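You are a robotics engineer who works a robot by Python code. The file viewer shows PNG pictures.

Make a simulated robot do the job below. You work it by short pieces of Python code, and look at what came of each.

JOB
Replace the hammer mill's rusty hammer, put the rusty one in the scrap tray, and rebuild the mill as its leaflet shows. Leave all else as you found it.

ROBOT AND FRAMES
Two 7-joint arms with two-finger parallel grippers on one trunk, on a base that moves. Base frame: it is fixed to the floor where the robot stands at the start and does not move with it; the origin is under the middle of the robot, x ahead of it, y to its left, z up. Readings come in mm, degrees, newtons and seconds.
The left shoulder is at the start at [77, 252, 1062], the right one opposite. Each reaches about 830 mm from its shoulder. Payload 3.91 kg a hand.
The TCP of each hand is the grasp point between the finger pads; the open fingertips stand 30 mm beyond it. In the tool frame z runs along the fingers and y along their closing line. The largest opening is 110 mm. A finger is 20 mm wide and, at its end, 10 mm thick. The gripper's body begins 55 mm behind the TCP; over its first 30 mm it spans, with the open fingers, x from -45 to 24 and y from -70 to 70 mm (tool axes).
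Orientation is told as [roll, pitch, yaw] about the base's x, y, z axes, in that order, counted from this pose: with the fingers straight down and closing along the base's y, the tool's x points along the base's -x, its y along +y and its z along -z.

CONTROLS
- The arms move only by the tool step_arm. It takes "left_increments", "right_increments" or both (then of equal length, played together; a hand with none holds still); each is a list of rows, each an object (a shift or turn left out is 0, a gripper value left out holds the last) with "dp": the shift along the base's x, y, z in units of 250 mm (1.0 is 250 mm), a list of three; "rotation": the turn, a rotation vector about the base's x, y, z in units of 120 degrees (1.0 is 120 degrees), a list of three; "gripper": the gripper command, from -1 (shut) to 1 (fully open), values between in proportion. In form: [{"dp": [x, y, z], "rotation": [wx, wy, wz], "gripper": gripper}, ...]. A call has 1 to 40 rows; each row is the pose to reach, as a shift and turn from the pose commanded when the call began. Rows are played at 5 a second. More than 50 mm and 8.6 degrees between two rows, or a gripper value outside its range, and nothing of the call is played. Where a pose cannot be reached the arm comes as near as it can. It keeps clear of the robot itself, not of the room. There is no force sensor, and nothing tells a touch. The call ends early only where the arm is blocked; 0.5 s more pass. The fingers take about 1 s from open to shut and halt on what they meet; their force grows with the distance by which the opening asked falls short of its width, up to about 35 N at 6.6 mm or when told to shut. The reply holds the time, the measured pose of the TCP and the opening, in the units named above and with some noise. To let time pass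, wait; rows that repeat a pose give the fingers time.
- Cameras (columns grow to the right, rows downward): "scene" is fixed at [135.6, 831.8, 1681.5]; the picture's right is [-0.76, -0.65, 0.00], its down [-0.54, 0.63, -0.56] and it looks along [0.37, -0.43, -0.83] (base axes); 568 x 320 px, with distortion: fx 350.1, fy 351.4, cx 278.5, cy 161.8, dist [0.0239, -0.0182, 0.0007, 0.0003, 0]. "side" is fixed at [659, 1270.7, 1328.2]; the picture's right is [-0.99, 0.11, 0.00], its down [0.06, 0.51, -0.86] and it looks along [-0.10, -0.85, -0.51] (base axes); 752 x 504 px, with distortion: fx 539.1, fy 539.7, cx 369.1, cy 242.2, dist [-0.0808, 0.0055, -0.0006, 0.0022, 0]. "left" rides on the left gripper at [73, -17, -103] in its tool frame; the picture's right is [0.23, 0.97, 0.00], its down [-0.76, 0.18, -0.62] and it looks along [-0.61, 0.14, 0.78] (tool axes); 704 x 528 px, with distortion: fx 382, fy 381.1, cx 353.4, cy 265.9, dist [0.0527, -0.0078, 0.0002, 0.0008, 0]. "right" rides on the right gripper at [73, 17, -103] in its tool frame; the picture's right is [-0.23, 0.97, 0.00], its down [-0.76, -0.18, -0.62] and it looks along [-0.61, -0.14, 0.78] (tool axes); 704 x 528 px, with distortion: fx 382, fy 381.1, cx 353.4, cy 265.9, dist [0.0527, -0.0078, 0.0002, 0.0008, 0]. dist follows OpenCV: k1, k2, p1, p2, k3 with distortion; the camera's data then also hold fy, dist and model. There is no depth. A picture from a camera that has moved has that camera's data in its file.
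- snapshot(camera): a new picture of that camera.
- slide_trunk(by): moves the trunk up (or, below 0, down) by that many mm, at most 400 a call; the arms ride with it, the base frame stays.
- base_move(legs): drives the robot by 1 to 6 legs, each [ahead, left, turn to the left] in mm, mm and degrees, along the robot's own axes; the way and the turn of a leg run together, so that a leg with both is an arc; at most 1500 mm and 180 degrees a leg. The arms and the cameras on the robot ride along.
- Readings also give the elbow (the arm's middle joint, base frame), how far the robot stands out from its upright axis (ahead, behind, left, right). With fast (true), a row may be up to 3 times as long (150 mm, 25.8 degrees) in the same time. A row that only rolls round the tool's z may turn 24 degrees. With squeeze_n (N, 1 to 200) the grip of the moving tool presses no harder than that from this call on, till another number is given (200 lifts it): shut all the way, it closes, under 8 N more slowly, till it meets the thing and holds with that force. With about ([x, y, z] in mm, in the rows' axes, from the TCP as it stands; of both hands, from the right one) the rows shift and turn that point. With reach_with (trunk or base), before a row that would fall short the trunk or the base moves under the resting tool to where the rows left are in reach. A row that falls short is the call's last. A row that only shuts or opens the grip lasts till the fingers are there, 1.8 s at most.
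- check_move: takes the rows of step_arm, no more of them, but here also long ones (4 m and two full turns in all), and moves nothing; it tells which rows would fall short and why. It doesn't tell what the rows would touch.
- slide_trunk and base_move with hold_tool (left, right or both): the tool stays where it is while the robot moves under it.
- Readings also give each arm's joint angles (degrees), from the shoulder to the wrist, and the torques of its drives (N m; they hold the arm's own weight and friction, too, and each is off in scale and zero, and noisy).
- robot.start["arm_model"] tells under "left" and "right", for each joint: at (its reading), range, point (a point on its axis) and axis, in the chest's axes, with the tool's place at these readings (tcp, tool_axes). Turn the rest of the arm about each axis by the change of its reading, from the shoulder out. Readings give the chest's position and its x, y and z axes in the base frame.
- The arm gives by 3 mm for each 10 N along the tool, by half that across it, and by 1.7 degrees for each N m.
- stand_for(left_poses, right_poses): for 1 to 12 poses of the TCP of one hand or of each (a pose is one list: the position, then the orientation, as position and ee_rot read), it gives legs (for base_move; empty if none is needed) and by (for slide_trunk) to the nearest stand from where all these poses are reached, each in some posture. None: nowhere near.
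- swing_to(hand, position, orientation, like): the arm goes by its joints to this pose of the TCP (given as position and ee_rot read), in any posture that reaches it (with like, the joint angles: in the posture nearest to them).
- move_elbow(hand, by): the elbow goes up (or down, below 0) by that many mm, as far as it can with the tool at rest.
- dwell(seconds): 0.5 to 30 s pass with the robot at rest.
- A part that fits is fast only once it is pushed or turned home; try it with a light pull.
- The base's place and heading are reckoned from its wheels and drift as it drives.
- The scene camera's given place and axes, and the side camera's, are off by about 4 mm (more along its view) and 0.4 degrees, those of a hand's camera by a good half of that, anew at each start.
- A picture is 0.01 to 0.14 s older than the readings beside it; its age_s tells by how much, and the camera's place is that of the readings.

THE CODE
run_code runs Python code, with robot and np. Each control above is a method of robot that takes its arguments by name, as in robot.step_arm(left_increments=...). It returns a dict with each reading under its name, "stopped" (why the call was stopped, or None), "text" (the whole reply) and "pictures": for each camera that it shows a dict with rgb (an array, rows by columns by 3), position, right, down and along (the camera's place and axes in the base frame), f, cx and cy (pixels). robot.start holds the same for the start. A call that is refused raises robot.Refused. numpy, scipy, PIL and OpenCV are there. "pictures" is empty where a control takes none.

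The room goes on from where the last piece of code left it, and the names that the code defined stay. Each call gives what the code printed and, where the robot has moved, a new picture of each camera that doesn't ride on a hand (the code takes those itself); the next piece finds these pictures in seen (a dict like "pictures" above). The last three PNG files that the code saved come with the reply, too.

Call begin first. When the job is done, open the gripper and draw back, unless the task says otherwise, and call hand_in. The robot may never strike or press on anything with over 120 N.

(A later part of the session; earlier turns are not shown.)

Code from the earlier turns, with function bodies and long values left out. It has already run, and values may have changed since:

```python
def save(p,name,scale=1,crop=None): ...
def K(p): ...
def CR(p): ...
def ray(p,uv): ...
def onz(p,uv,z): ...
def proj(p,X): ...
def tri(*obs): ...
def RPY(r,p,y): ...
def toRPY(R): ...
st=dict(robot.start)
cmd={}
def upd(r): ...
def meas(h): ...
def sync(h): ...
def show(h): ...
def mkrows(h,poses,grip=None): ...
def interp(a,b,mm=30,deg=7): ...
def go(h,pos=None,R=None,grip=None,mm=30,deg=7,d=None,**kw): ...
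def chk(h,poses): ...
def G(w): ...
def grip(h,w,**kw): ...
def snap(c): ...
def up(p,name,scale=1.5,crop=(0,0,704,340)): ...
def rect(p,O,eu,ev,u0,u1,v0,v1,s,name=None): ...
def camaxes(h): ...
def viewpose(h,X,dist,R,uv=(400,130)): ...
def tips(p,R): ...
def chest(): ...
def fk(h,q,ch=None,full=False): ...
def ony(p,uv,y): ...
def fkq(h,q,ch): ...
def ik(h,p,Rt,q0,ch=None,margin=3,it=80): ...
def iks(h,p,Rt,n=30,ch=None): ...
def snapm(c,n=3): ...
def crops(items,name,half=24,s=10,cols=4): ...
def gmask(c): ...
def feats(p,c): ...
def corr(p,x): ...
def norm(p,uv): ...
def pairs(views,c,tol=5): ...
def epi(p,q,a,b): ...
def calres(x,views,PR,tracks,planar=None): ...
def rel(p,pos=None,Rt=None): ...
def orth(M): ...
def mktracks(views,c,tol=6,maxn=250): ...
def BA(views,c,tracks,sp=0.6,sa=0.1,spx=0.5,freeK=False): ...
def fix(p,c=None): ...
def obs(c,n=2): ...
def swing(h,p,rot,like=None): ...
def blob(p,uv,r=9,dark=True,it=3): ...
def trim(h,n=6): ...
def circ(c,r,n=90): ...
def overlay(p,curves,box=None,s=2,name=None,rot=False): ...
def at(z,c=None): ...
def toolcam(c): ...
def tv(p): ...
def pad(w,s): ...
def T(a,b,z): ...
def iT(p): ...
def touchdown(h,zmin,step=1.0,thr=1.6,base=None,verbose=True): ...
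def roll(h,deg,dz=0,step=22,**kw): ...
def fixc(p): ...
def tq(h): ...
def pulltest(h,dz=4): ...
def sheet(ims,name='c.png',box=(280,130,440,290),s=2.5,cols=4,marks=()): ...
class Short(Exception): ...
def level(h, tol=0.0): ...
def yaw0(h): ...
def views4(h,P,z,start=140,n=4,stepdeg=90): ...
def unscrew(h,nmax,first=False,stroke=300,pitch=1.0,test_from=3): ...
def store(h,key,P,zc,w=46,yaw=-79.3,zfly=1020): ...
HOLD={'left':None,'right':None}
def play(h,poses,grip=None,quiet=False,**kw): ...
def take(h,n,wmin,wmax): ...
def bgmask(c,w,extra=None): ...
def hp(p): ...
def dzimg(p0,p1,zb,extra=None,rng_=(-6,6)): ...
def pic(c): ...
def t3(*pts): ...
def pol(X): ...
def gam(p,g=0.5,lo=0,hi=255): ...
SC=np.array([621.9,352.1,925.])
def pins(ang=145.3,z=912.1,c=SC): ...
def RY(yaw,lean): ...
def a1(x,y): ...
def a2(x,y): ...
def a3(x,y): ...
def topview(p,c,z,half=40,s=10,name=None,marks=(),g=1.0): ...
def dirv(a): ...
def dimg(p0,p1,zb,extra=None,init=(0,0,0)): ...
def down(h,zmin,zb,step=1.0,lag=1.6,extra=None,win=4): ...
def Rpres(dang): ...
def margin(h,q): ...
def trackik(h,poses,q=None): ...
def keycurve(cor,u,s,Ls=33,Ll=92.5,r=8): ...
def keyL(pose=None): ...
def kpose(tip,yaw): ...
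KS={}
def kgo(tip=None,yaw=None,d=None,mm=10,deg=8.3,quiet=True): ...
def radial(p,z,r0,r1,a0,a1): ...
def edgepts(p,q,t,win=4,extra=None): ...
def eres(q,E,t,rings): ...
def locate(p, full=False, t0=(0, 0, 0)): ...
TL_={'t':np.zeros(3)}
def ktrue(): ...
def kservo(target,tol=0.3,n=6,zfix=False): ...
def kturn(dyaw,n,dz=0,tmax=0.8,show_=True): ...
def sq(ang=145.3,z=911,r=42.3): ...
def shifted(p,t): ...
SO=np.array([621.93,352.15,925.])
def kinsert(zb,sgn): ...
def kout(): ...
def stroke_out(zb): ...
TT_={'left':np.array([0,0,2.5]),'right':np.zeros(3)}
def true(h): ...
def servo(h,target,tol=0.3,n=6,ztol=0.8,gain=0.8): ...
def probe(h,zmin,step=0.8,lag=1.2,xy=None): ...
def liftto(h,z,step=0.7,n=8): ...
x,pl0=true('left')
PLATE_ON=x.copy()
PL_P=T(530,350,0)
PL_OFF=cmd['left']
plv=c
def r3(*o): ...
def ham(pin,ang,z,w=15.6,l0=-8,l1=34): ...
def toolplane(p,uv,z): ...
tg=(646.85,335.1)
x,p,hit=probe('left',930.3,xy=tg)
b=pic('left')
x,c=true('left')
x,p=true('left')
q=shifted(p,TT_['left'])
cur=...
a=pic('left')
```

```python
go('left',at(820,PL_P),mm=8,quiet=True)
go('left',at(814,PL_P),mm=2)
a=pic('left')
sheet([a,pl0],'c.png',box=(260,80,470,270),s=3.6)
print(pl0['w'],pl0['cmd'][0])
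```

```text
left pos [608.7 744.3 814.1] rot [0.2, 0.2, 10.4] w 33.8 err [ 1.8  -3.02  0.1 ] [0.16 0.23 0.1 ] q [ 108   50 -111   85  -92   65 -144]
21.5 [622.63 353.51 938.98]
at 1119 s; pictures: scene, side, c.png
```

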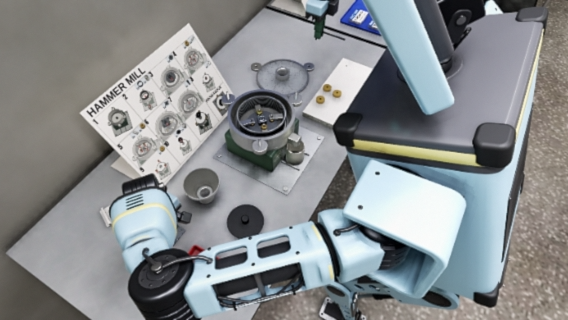

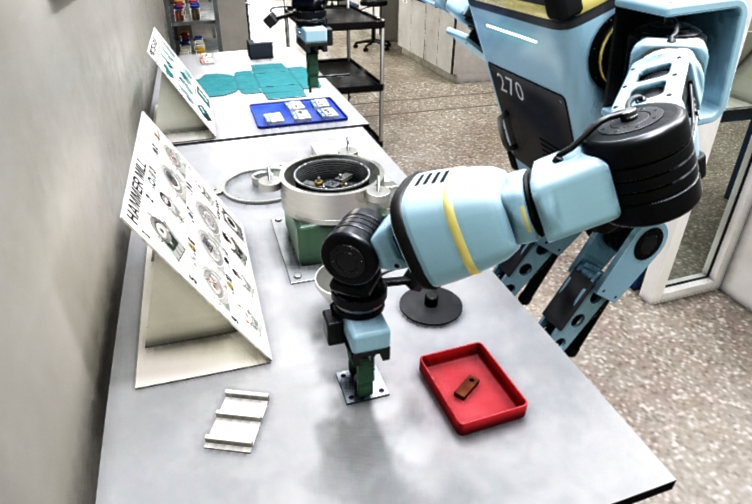

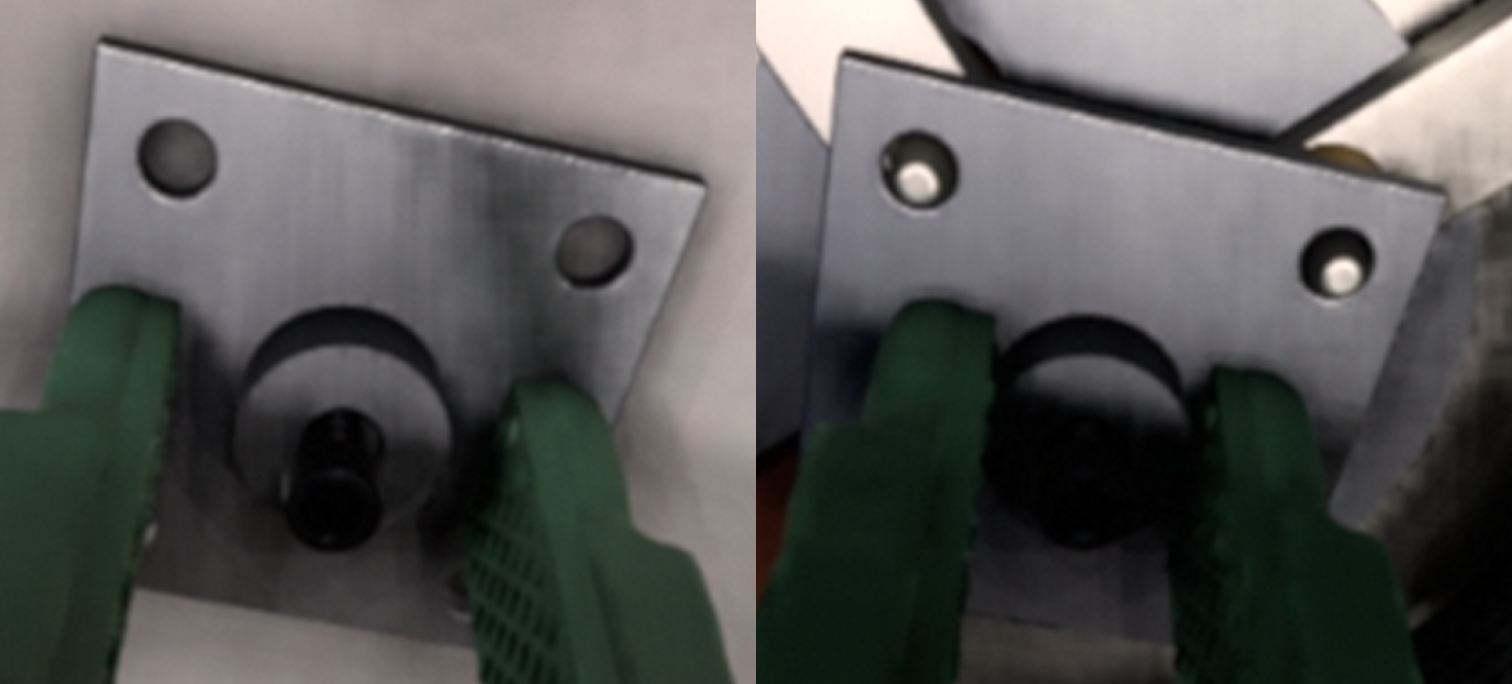

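```python
tc=toolcam('left')
def holes(uv1,uv2,D=42.43):
    from scipy.optimize import brentq
    f=lambda z:np.linalg.norm(onz(tc,uv1,z)-onz(tc,uv2,z))-D
    z=brentq(f,0,80);A,B=onz(tc,uv1,z),onz(tc,uv2,z);m=(A+B)/2;u=(B-A)/D;n=np.array([-u[1],u[0],0])
    return z,m+n*D/2,np.degrees(np.arctan2(u[0],u[1]))
cv_=lambda x,y:(260+x/3.6,80+y/3.6)
print(holes(cv_(178,158),cv_(594,251)))
print(holes(cv_(163,170),cv_(581,263)))
for z in (31.2,32):
    print(z,onz(tc,cv_(178,158),z),onz(tc,cv_(594,251),z),onz(tc,cv_(163,170),z),onz(tc,cv_(581,263),z))
```

```text
(32.07660629734002, array([ 1.93,  1.06, 32.08]), np.float64(0.6532703320408036))
(30.828746519246813, array([ 0.91, -0.13, 30.83]), np.float64(0.6427215267626551))
31.2 [ 23.21 -20.37  31.2 ] [23.69 21.79 31.2 ] [ 21.75 -21.6   31.2 ] [22.22 20.94 31.2 ]
32 [ 22.93 -20.39  32.  ] [23.42 22.01 32.  ] [ 21.46 -21.64  32.  ] [21.94 21.16 32.  ]
at 1119 s; pictures: none, as the robot has not moved
```

```python
go('left',d=cmd['left'][1]@np.array([1.3,1.3,0.8]),quiet=True)
a=pic('left')
take('left',20,18,23)
b=pic('left')
go('left',d=(0,0,10),mm=2.5,quiet=True)
go('left',d=(0,0,30),mm=8)
c=pic('left')
sheet([a,b,c,pl0],'c.png',box=(260,80,470,270),s=3.6,cols=2)
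```

```text
grip 21.7
left pos [604.6 746.5 854.5] rot [0.1, 0.1, 10.4] w 21.7 err [-0.79 -1.86  1.3 ] [0.08 0.12 0.1 ] q [ 112   52 -109   89  -91   70 -144]
at 1124 s; pictures: scene, side, c.png
```

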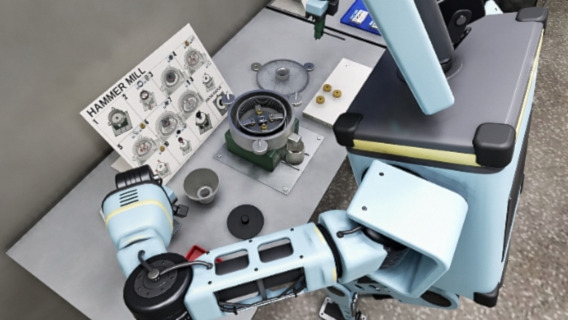

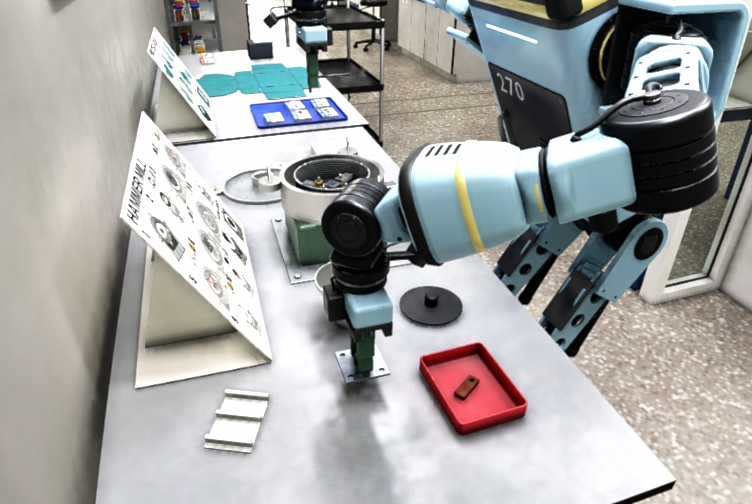

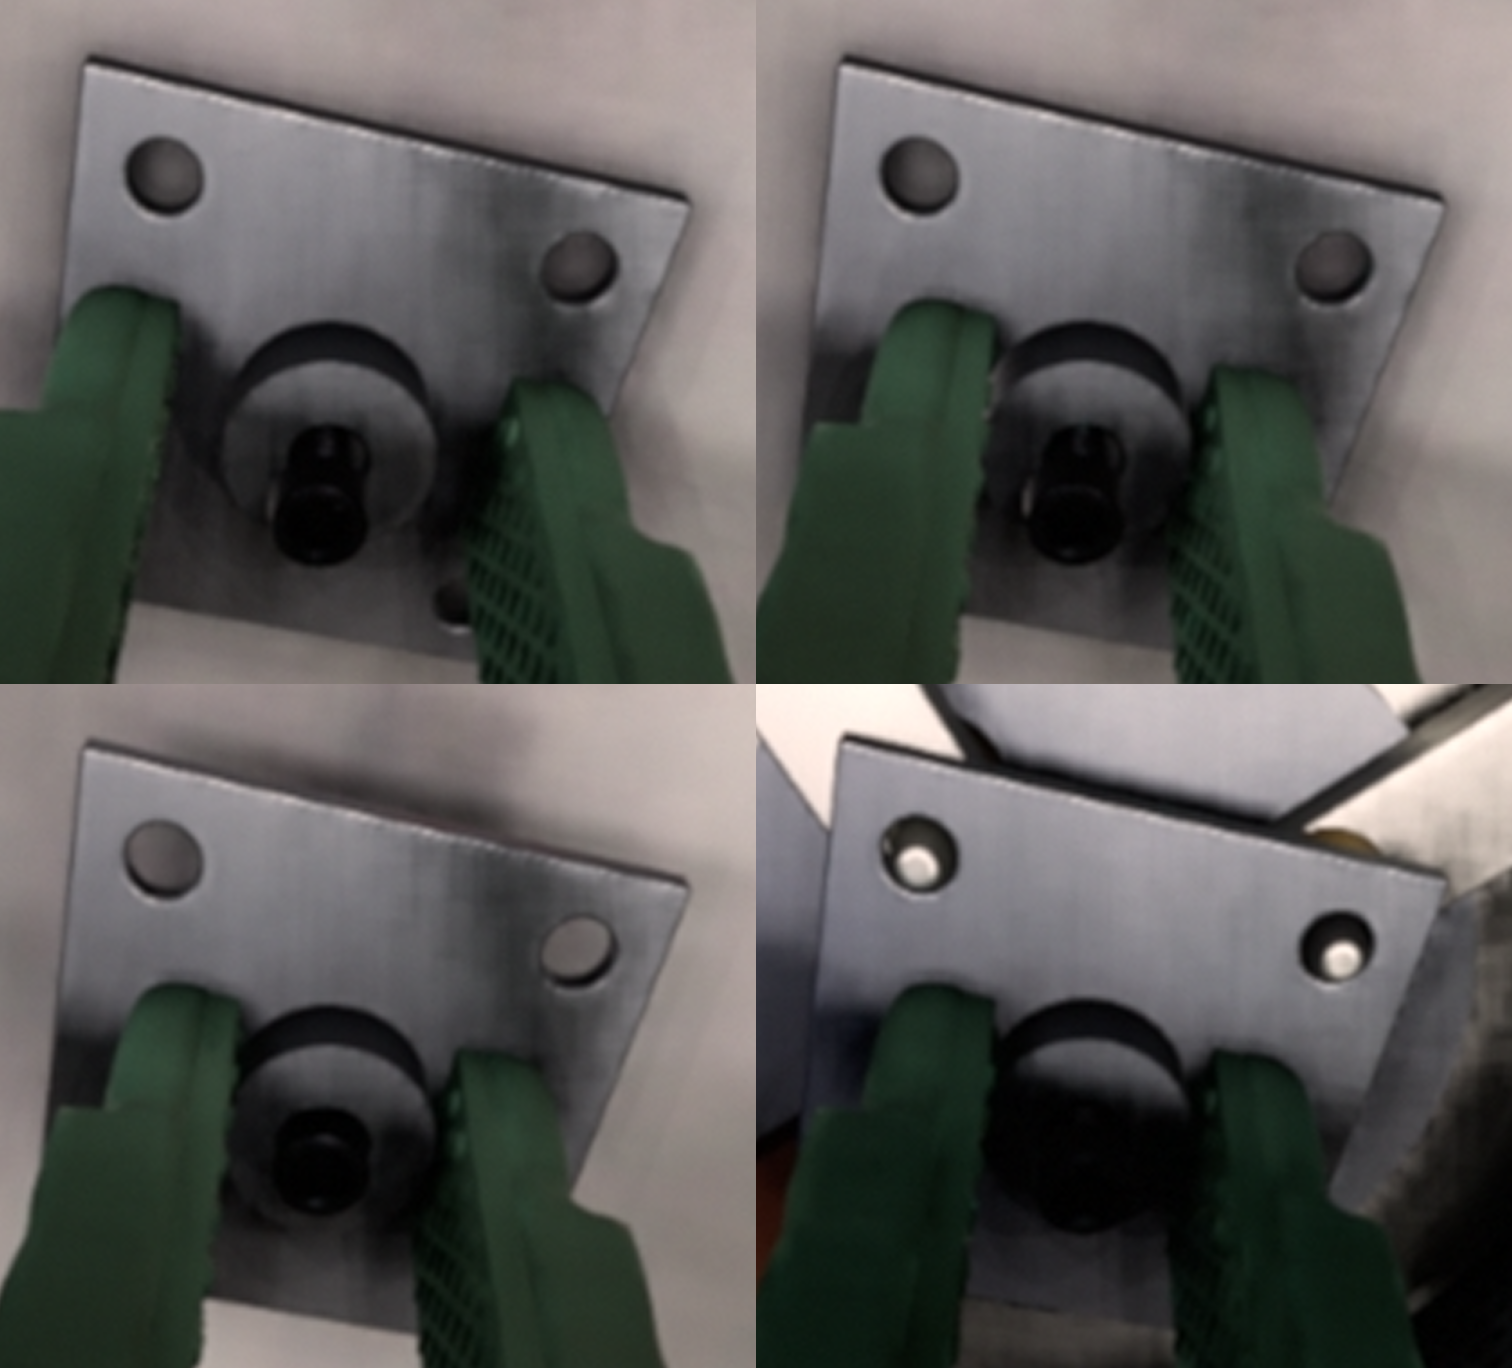

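```python
go('left',T(530,340,960),mm=15,quiet=True)
go('left',T(520,150,1005),mm=15,quiet=True)
go('left',at(1005,PLATE_ON),mm=15,quiet=True)
go('left',at(965,PLATE_ON),mm=8)
H1=holes(cv_(163.5,175),cv_(579,267));H0=holes(cv_(163,170),cv_(581,263));print(H1,H0)
for z in (31,):
    print(onz(tc,cv_(163.5,175),z),onz(tc,cv_(579,267),z),onz(tc,cv_(163,170),z),onz(tc,cv_(581,263),z))
x,p=true('left');print(x)
sheet([p,pl0],'c.png',box=(260,80,470,270),s=3.6,cols=2)
```

```text
left pos [620.6 349.  965.4] rot [0.2, 0.1, 10.4] w 21.7 err [-1.68 -3.17  0.4 ] [0.18 0.13 0.1 ] q [ 120    4 -101   85  -82   80 -101]
(31.375382977563053, array([ 0.26, -0.03, 31.38]), np.float64(0.6747724708638286)) (30.828746519246813, array([ 0.91, -0.13, 30.83]), np.float64(0.6427215267626551))
[ 21.36 -21.47  31.  ] [21.86 20.84 31.  ] [ 21.82 -21.59  31.  ] [22.3  20.89 31.  ]
[620.92 350.4  968.76]
at 1134 s; pictures: scene, side, c.png
```

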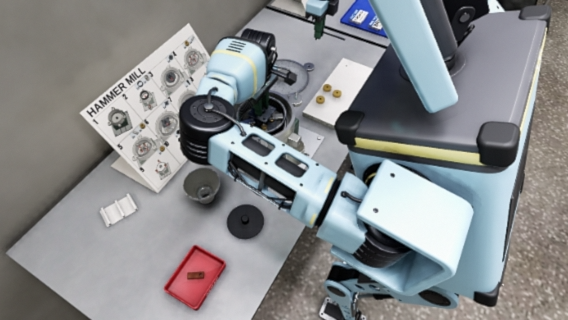

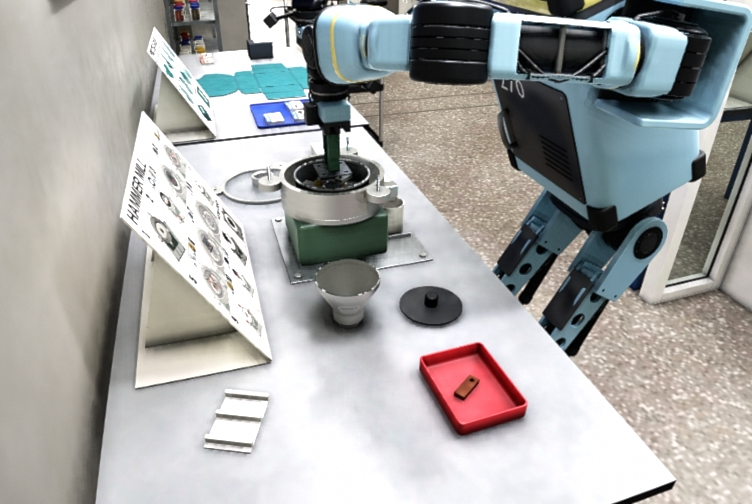

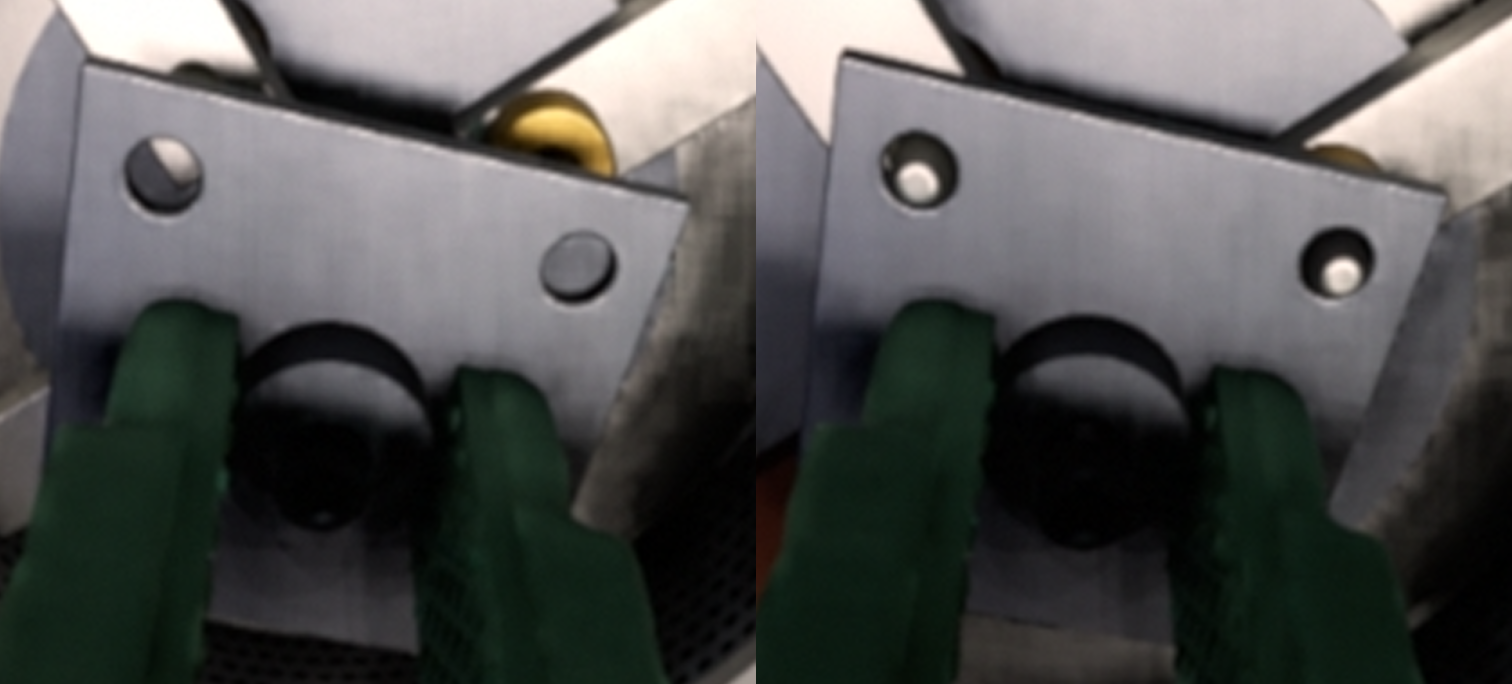

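```python
tg=(621.85,352.1)
go('left',d=(0.9,1.7,-10),mm=4,quiet=True)
x=servo('left',at(954,tg))
a=pic('left')
x,p,hit=probe('left',943.2,xy=tg)
print(x,hit,st['left_width'])
sheet([a,p,pl0],'c.png',box=(260,80,470,270),s=3.6,cols=2)
```

```text
servo 5 [621.89 352.09 953.27] cmd [622.14 354.03 950.26]
probe free 949.5:953.73(621.6,352.1) 948.7:952.32(621.7,352.2) 947.9:951.80(621.7,352.2) 947.1:950.33(621.9,352.3) 946.3:949.82(622.0,352.2) 945.5:948.94(621.5,351.7) 944.7:948.66(621.9,352.0) 943.9:947.18(621.9,351.9) 943.1:946.87(622.0,352.0) 942.3:946.48(622.2,352.0) 941.5:944.54(621.6,351.5) 940.7:944.44(622.3,352.7) 939.9:942.95(621.8,352.2)
[621.83 352.23 942.95] False 21.7
at 1143 s; pictures: scene, side, c.png
```

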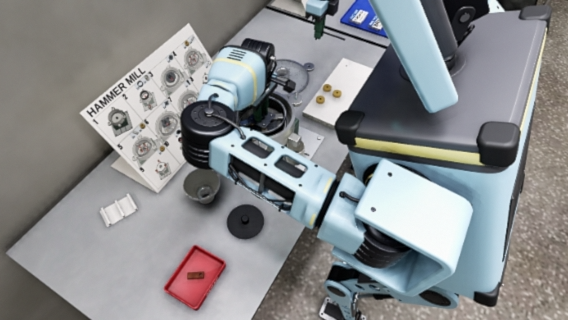

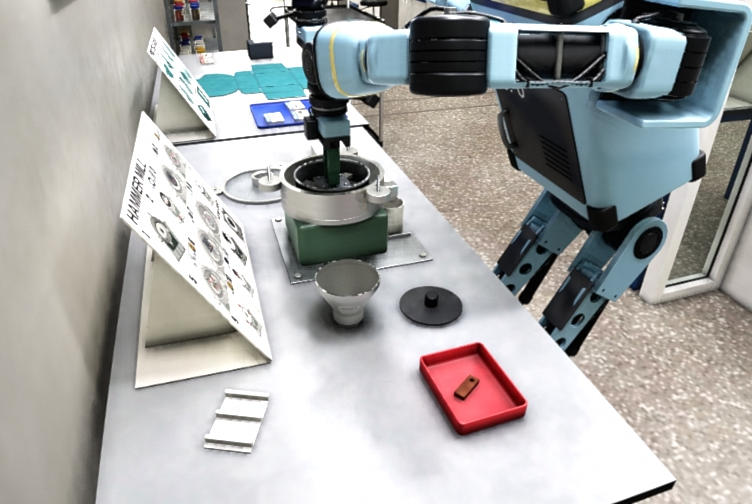

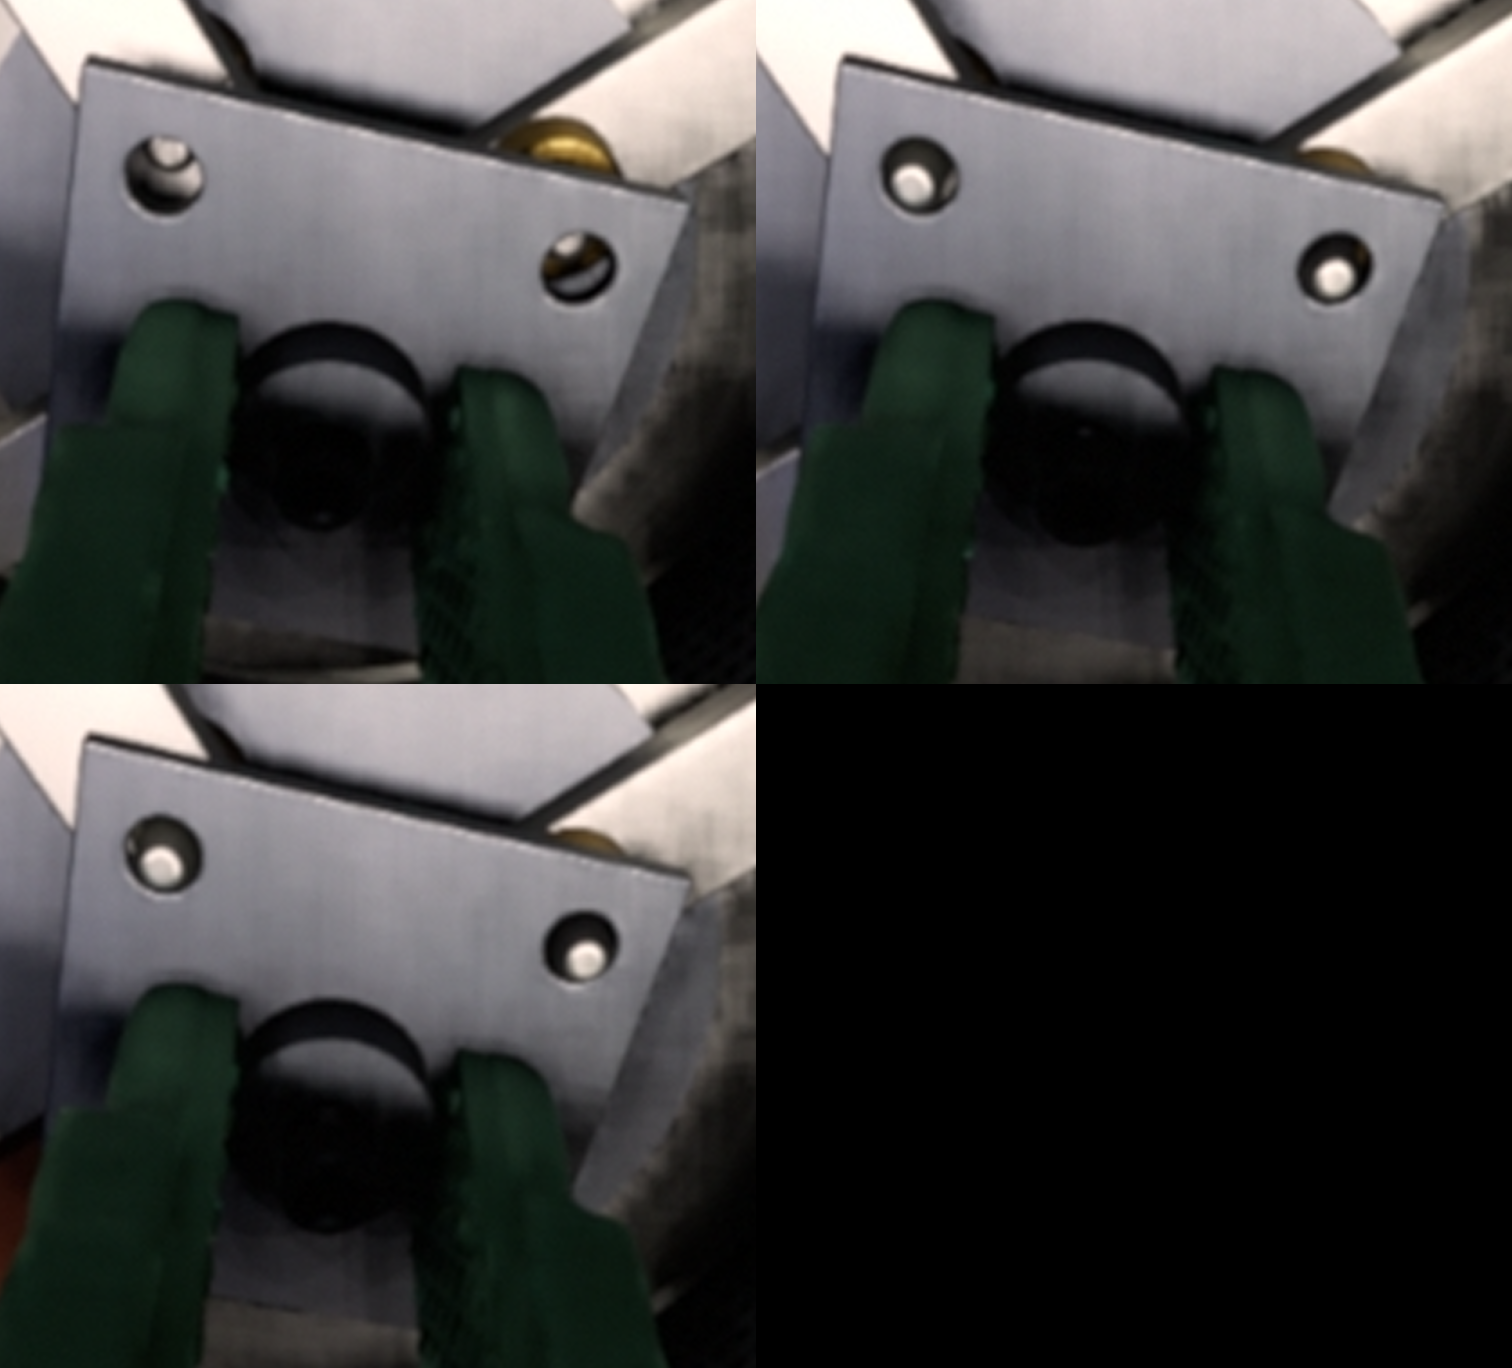

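```python
go('left',d=(0.1,-0.5,-0.8),quiet=True)
x,a=true('left');print(x)
grip('left',32,quiet=True);upd(robot.dwell(seconds=0.5));HOLD['left']=None
x,b=true('left');print(x,st['left_width'])
go('left',d=(0,0,15),mm=4,quiet=True)
go('left',d=(0,0,15),mm=8,quiet=True)
grip('left',60,quiet=True,squeeze_n=200)
x,c=true('left');print(x)
sheet([a,b,gam(c,0.6),pl0],'c.png',box=(260,70,470,260),s=3.6,cols=2)
```

```text
[621.55 351.98 942.7 ]
[621.54 351.94 942.72] 31.3
[621.15 351.5  972.66]
at 1148 s; pictures: scene, side, c.png
```

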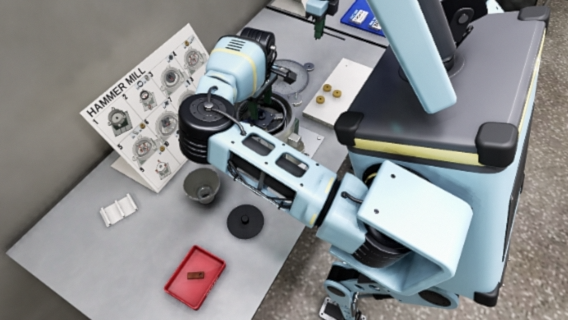

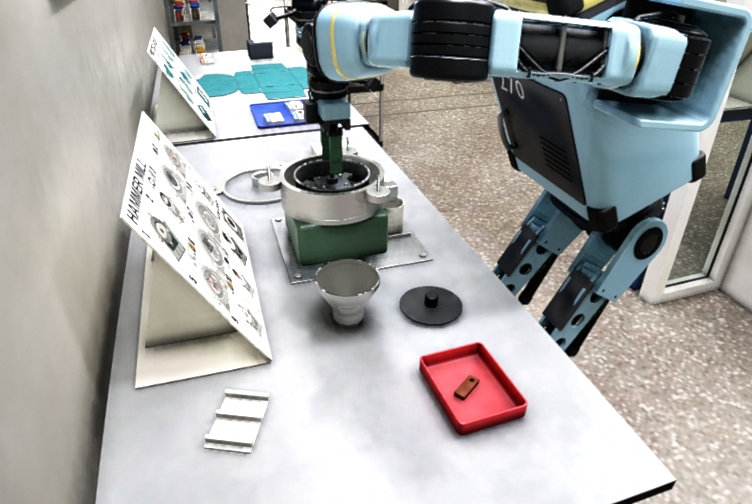

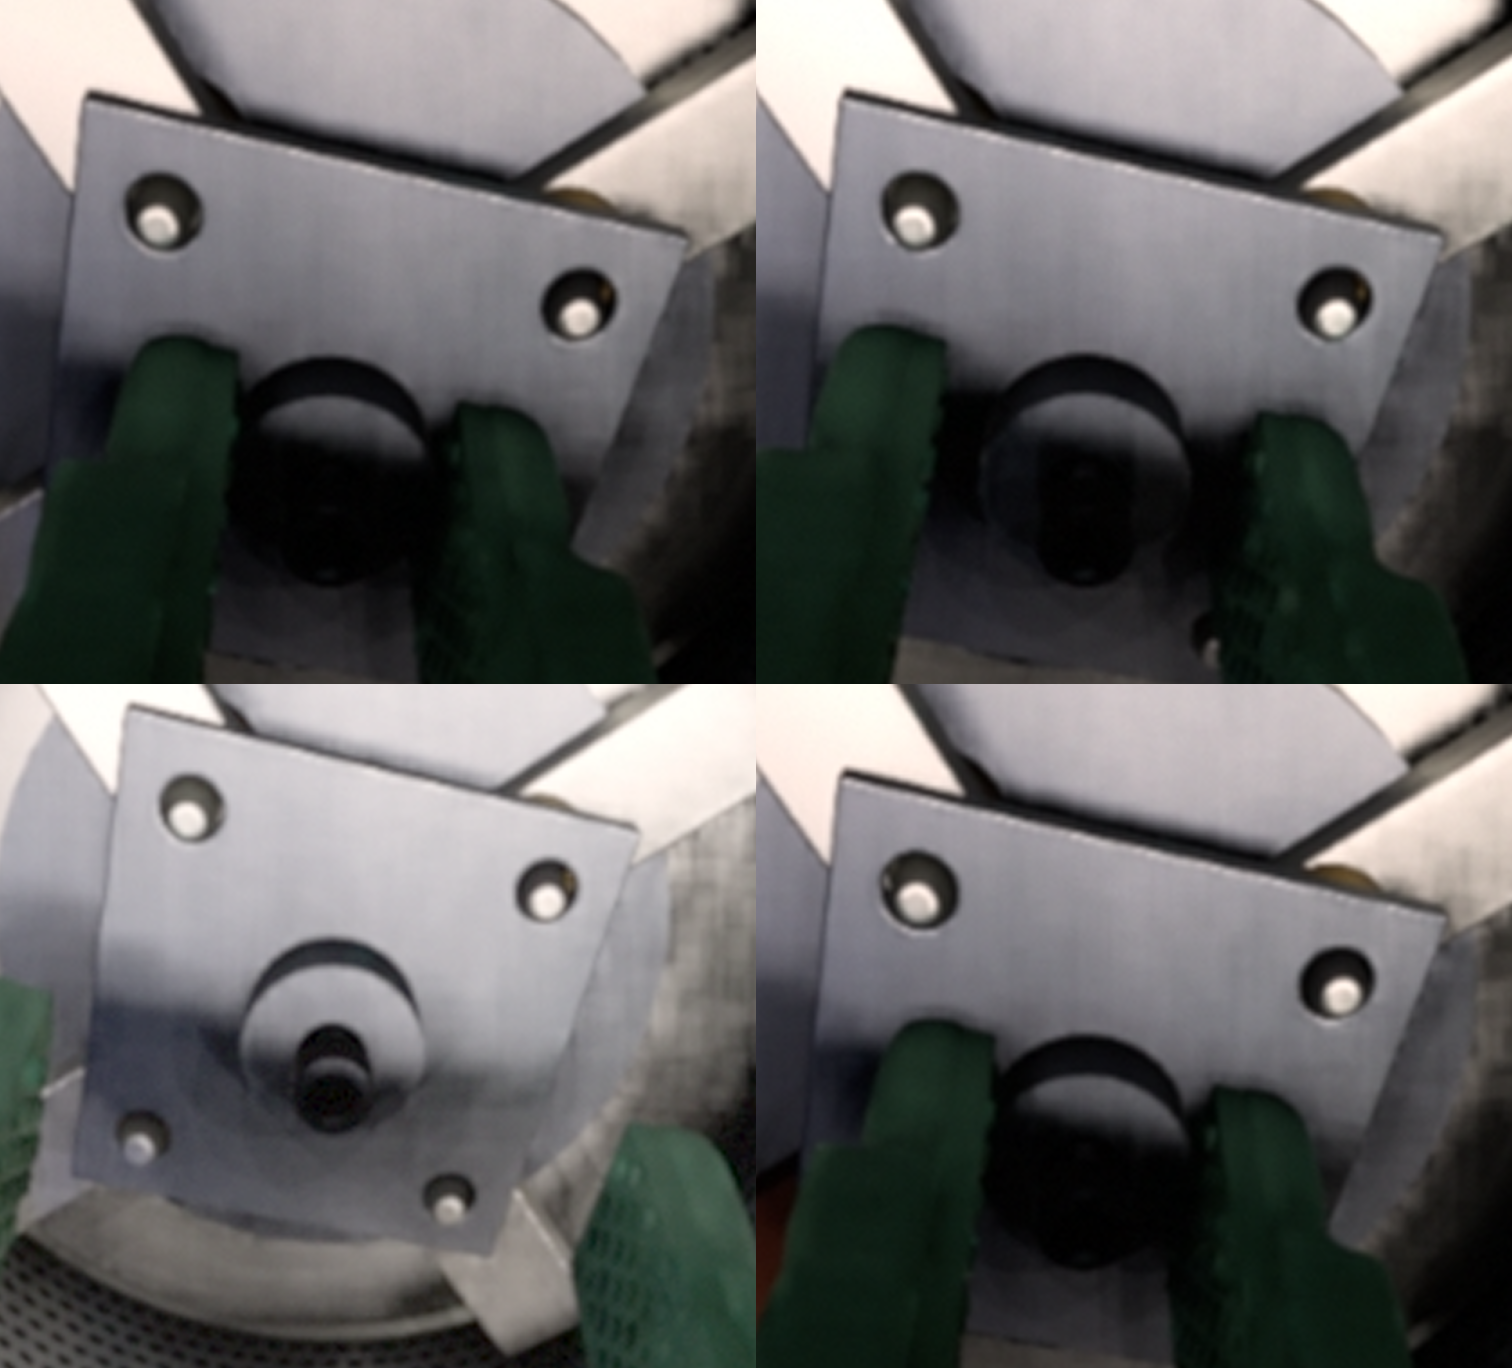

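```python
plate_back=c
go('left',d=(0,0,55),mm=20,quiet=True)
go('left',T(480,200,1030),quiet=True)
go('left',T(480,330,1030),RPY(0,0,30))
print(KS,TL_)
kgo(at(1000,SO),mm=20,quiet=False)
kgo(yaw=62,quiet=False)
kgo(at(945,SO),mm=10,quiet=False)
x,p=ktrue();print(x,TL_)
q=shifted(p,TL_['t'])
overlay(gam(q,0.6),[circ(at(929.5,SO),5),circ(at(918,SO),11),at(926.2,SO),x,sq()],box=(250,60,460,270),s=4,name='o.png')
```

```text
left pos [ 562.6  716.9 1032.8] rot [0.2, 0.3, 30.1] w 60.0 err [ 1.12 -1.48  2.8 ] [0.02 0.36 0.1 ] q [ 128   59 -101  105  -82   90 -116]
{'tip': array([ 654.55,   64.29, 1000.  ]), 'yaw': -169.3} {'t': array([-0.53, -0.7 ,  0.11])}
right pos [ 614.1  350.4 1044.6] rot [0.1, 0.0, -169.2] w 4.4 err [-0.46 -0.36  1.6 ] [-0.1  -0.02  0.1 ] q [ 137   18 -109   99  -69   76   75]
right pos [ 625.3  357.8 1043.4] rot [0.1, 0.1, 62.2] w 4.4 err [-0.15 -0.97  0.4 ] [-0.04  0.14  0.2 ] q [ 122   18  -92   95  -81   90 -155]
right pos [625.9 359.6 988.4] rot [0.1, 0.1, 62.1] w 4.4 err [0.45 0.83 0.4 ] [-0.04  0.14  0.1 ] q [ 117   18  -95   96  -86   86 -154]
[621.34 351.95 945.92] {'t': array([-0.59, -0.2 ,  0.92])}
at 1164 s; pictures: scene, side, o.png
```

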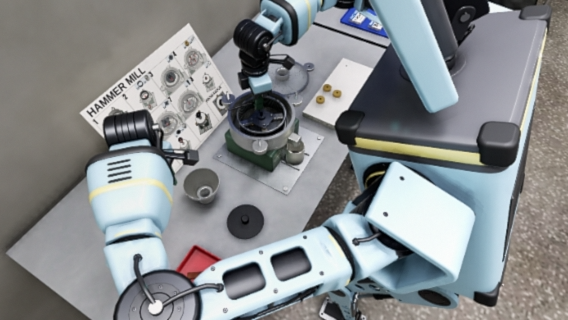

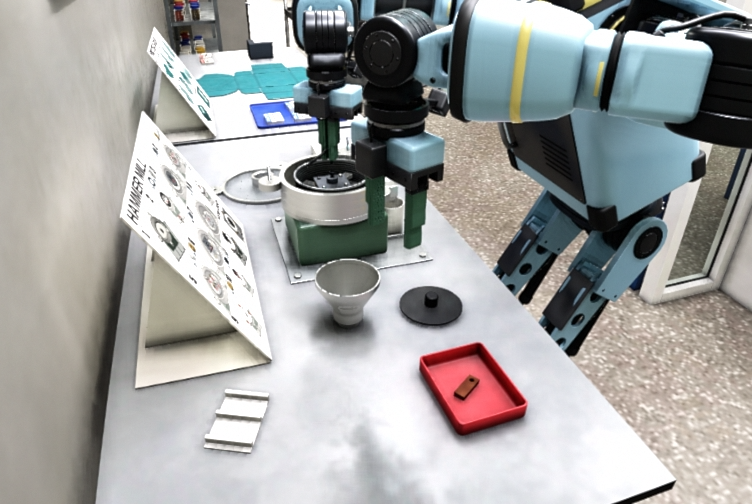

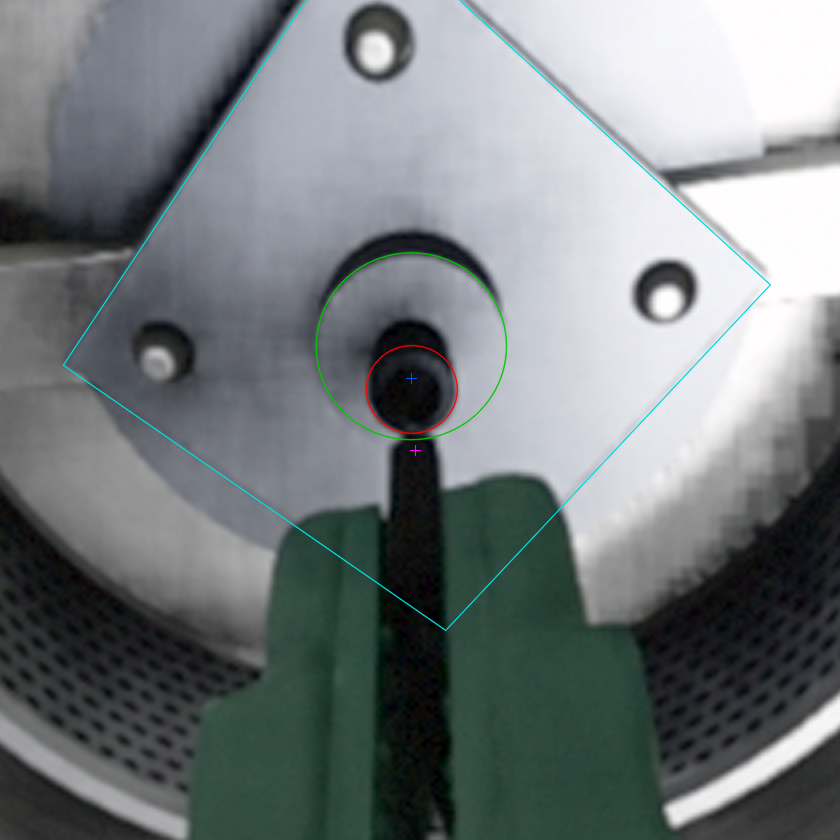

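```python
x,off=kinsert(926.2,-1)
x,p=ktrue();print(x,KS,st['right_width'],tq('right'))
q=shifted(p,TL_['t'])
overlay(gam(q,0.6),[circ(at(929.5,SO),5),circ(at(918,SO),11),x,sq()],box=(250,60,460,270),s=4,name='o.png')
```

```text
servo 5 [622.07 352.11 931.7 ] cmd [621.84 353.1  931.57]
 down [622.01 352.32 926.15] off 0.1
 in after 0 [622.01 352.32 926.15]
[622.   352.3  926.12] {'tip': array([621.84, 353.1 , 924.56]), 'yaw': 62} 4.4 0.04
at 1168 s; pictures: scene, side, o.png
```

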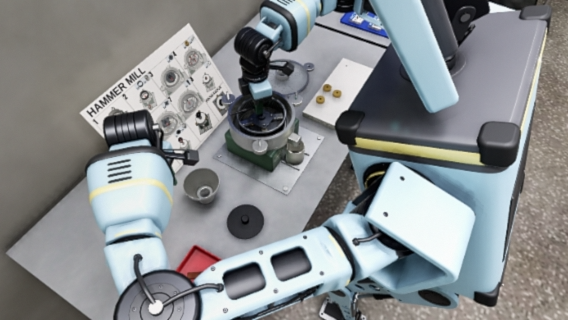

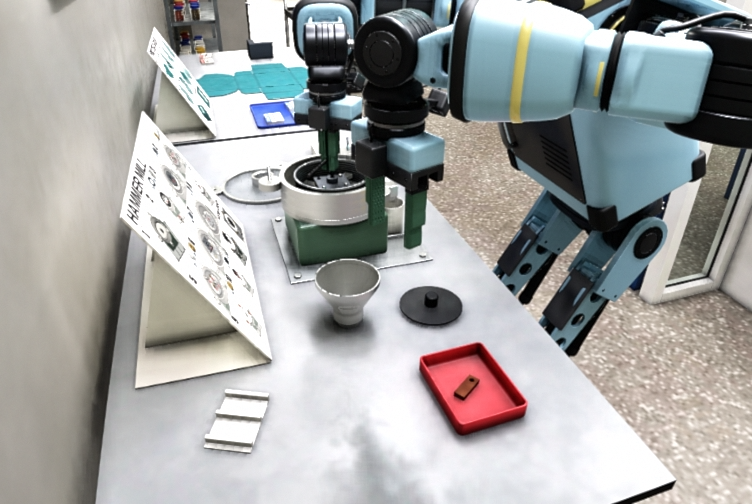

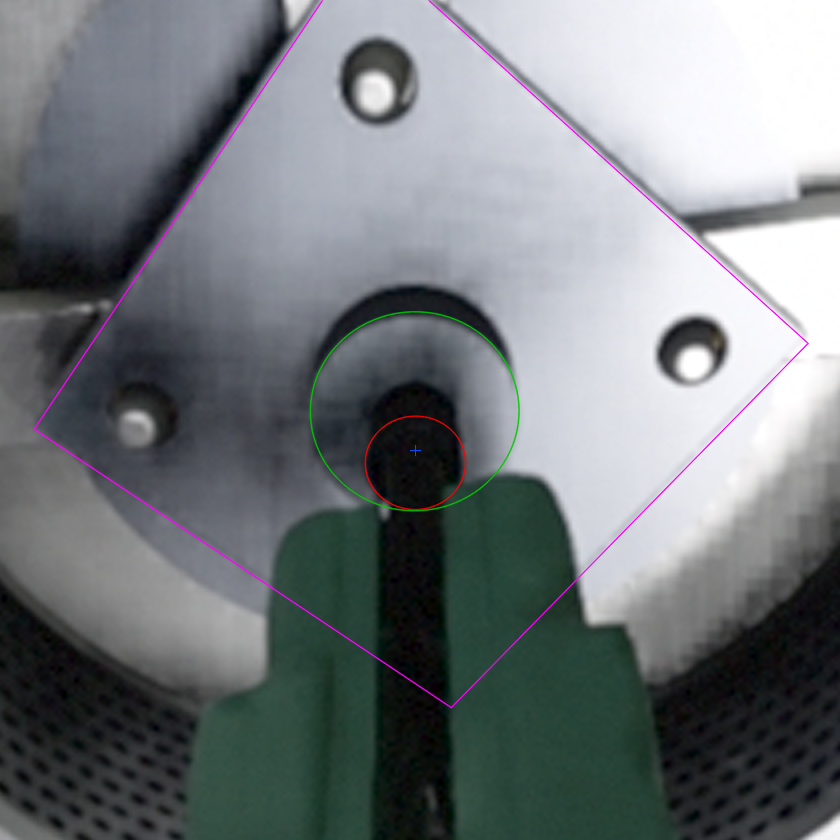

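```python
kgo(d=(0,0,-0.5))
p=kturn(-30,10,dz=-0.083,tmax=0.4)
q=shifted(p,TL_['t'])
overlay(gam(q,0.6),[circ(at(918,SO),11),sq()],box=(250,60,460,270),s=4,name='o.png')
```

```text
32 924.0 [622.18 352.07 926.08] t7 0.03 w 4.4 yawerr 0.4
2 923.9 [622.31 352.07 926.04] t7 0.1 w 4.4 yawerr 0.2
-28 923.8 [622.13 351.91 925.93] t7 -0.02 w 4.4 yawerr 0.3
-58 923.7 [622.08 351.84 925.81] t7 0.0 w 4.4 yawerr -0.1
-88 923.6 [622.01 351.93 925.73] t7 -0.07 w 4.4 yawerr -0.1
-118 923.6 [621.91 351.91 925.63] t7 0.05 w 4.4 yawerr -0.1
-148 923.5 [621.83 352.06 925.55] t7 0.06 w 4.4 yawerr -0.0
-178 923.4 [621.67 352.16 925.46] t7 0.04 w 4.4 yawerr -0.2
-208 923.3 [621.81 352.36 925.41] t7 0.0 w 4.4 yawerr -0.1
-238 923.2 [621.98 352.45 925.35] t7 -0.03 w 4.4 yawerr -0.2
at 1179 s; pictures: scene, side, o.png
```

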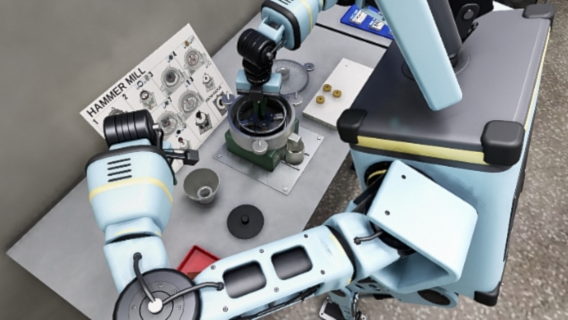

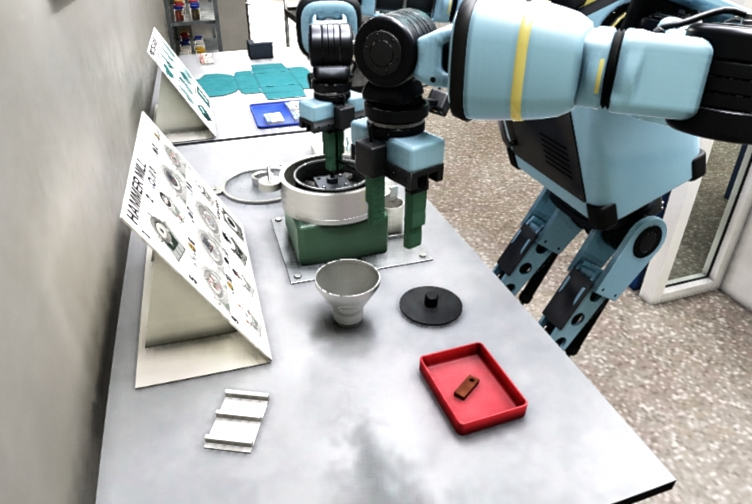

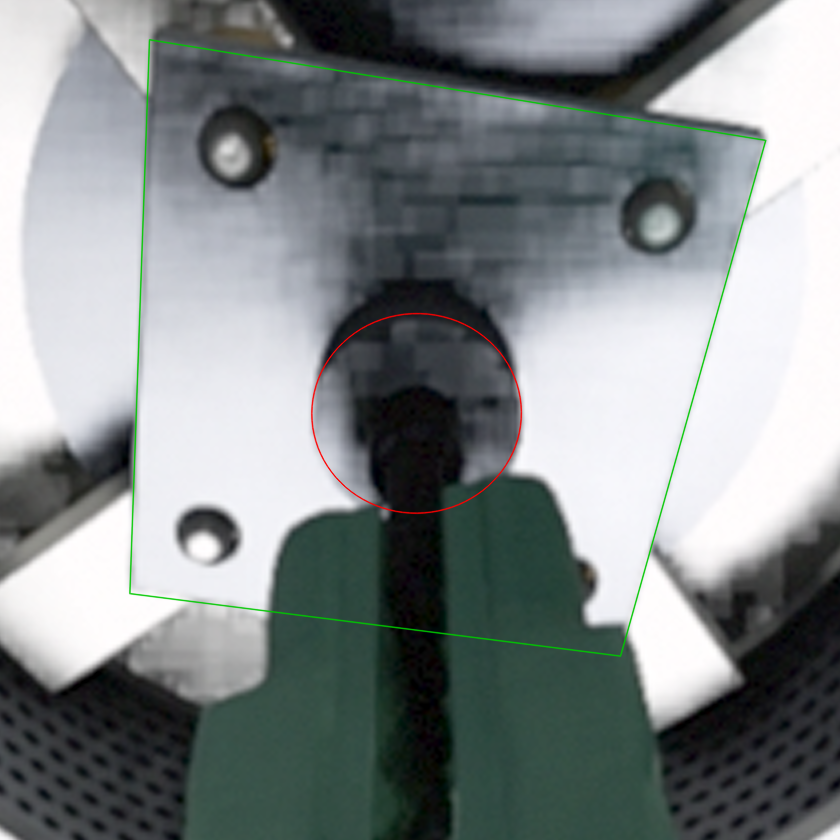

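```python
def stroke_in(zb):
    y=KS['yaw'];kgo(yaw=y+3);kout();kgo(yaw=y+3+300)
    x,off=kinsert(zb,-1);zs=[x[2]];ts=[];y0=KS['yaw'];kgo(d=(0,0,-0.3))
    for i in range(5):
        kgo(yaw=y0+(-238-y0)*(i+1)/5,d=(0,0,-0.167));x,p=ktrue();zs.append(x[2]);ts.append(tq('right'));assert abs(tq('right'))<0.4 and st['right_width']<5.2,(zs,ts)
    print('stroke',np.round(zs,2),ts,'w',st['right_width']);return x[2],p
zb=925.35
for k in range(4):
    zb,p=stroke_in(zb)
q=shifted(p,TL_['t'])
overlay(gam(q,0.6),[circ(at(918,SO),11),sq()],box=(250,60,460,270),s=4,name='o.png')
```

```text
servo 5 [621.9  351.79 930.99] cmd [622.27 352.78 931.15]
 down [622.03 352.28 925.47] off -0.2
 in after 0 [622.03 352.28 925.47]
stroke [925.47 925.12 924.99 924.81 924.62 924.5 ] [-0.09, 0.06, -0.02, 0.11, 0.02] w 4.4
servo 4 [621.97 351.91 930.25] cmd [622.24 352.16 929.72]
 down [622.06 352.39 924.78] off 0.5
 in after 0 [622.06 352.39 924.78]
stroke [924.78 924.33 924.12 923.93 923.79 923.64] [0.05, 0.08, -0.11, 0.12, 0.08] w 4.4
servo 3 [622.03 352.26 929.52] cmd [622.26 352.58 929.48]
 down [622.03 352.15 923.72] off 0.0
 in after 0 [622.03 352.15 923.72]
stroke [923.72 923.48 923.33 923.12 922.95 922.82] [-0.01, 0.0, 0.01, -0.12, 0.09] w 4.4
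servo 4 [621.97 352.19 928.65] cmd [622.06 352.17 928.35]
 down [622.15 352.35 922.86] off 0.3
 in after 0 [622.15 352.35 922.86]
stroke [922.86 922.66 922.46 922.32 922.16 922.  ] [0.06, -0.05, 0.06, 0.05, 0.12] w 4.4
at 1274 s; pictures: scene, side, o.png
```

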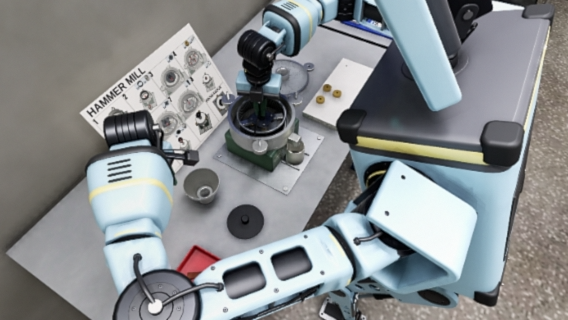

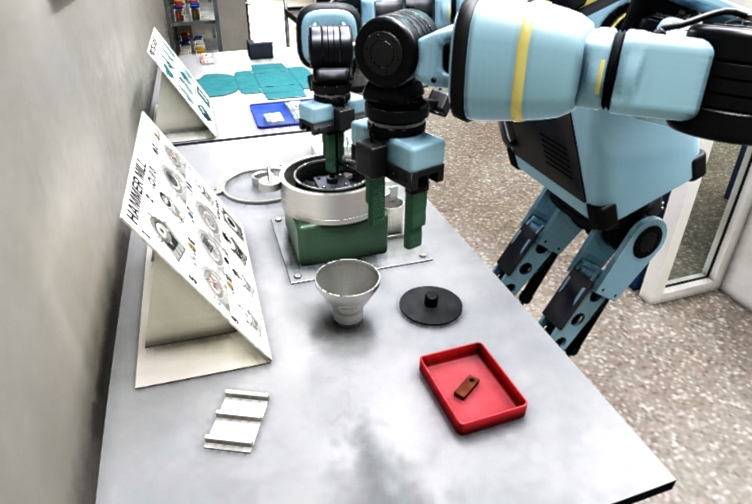

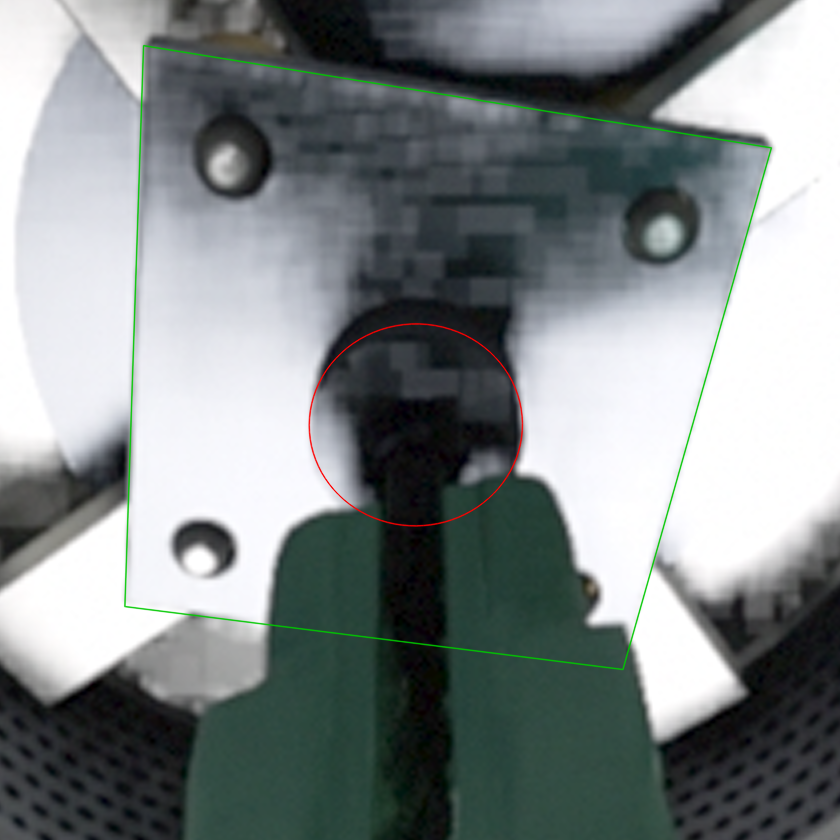

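```python
y=KS['yaw'];kgo(yaw=y+3);kout();kgo(yaw=y+3+300)
x,off=kinsert(922.0,-1);kgo(d=(0,0,-0.3))
def tqm(h,n=3):
    v=[tq(h)]
    for i in range(n-1): upd(robot.dwell(seconds=0.5));v.append(tq(h))
    return v
p=kturn(-30,6,dz=-0.083,tmax=0.25)
print(tqm('right',5))
if abs(tq('right'))<0.25: p=kturn(-6,20,dz=-0.017,tmax=0.25)
print(tqm('right',5))
q=shifted(p,TL_['t'])
overlay(gam(q,0.6),[circ(at(918,SO),11),sq()],box=(250,60,460,270),s=4,name='o.png')
```

```text
servo 3 [621.79 352.18 927.66] cmd [622.13 350.6  926.64]
 down [621.95 351.51 925.59] off 1.0
Traceback (most recent call last):
  File "code133", line 2, in <module>
    x,off=kinsert(922.0,-1);kgo(d=(0,0,-0.3))
          ~~~~~~~^^^^^^^^^^
  File "code87", line 7, in kinsert
    n+=1;assert n<16,'no drop';assert np.linalg.norm((x-SO)[:2])<1.2,x
                ^^^^
AssertionError: no drop
at 1296 s; pictures: scene, side
```

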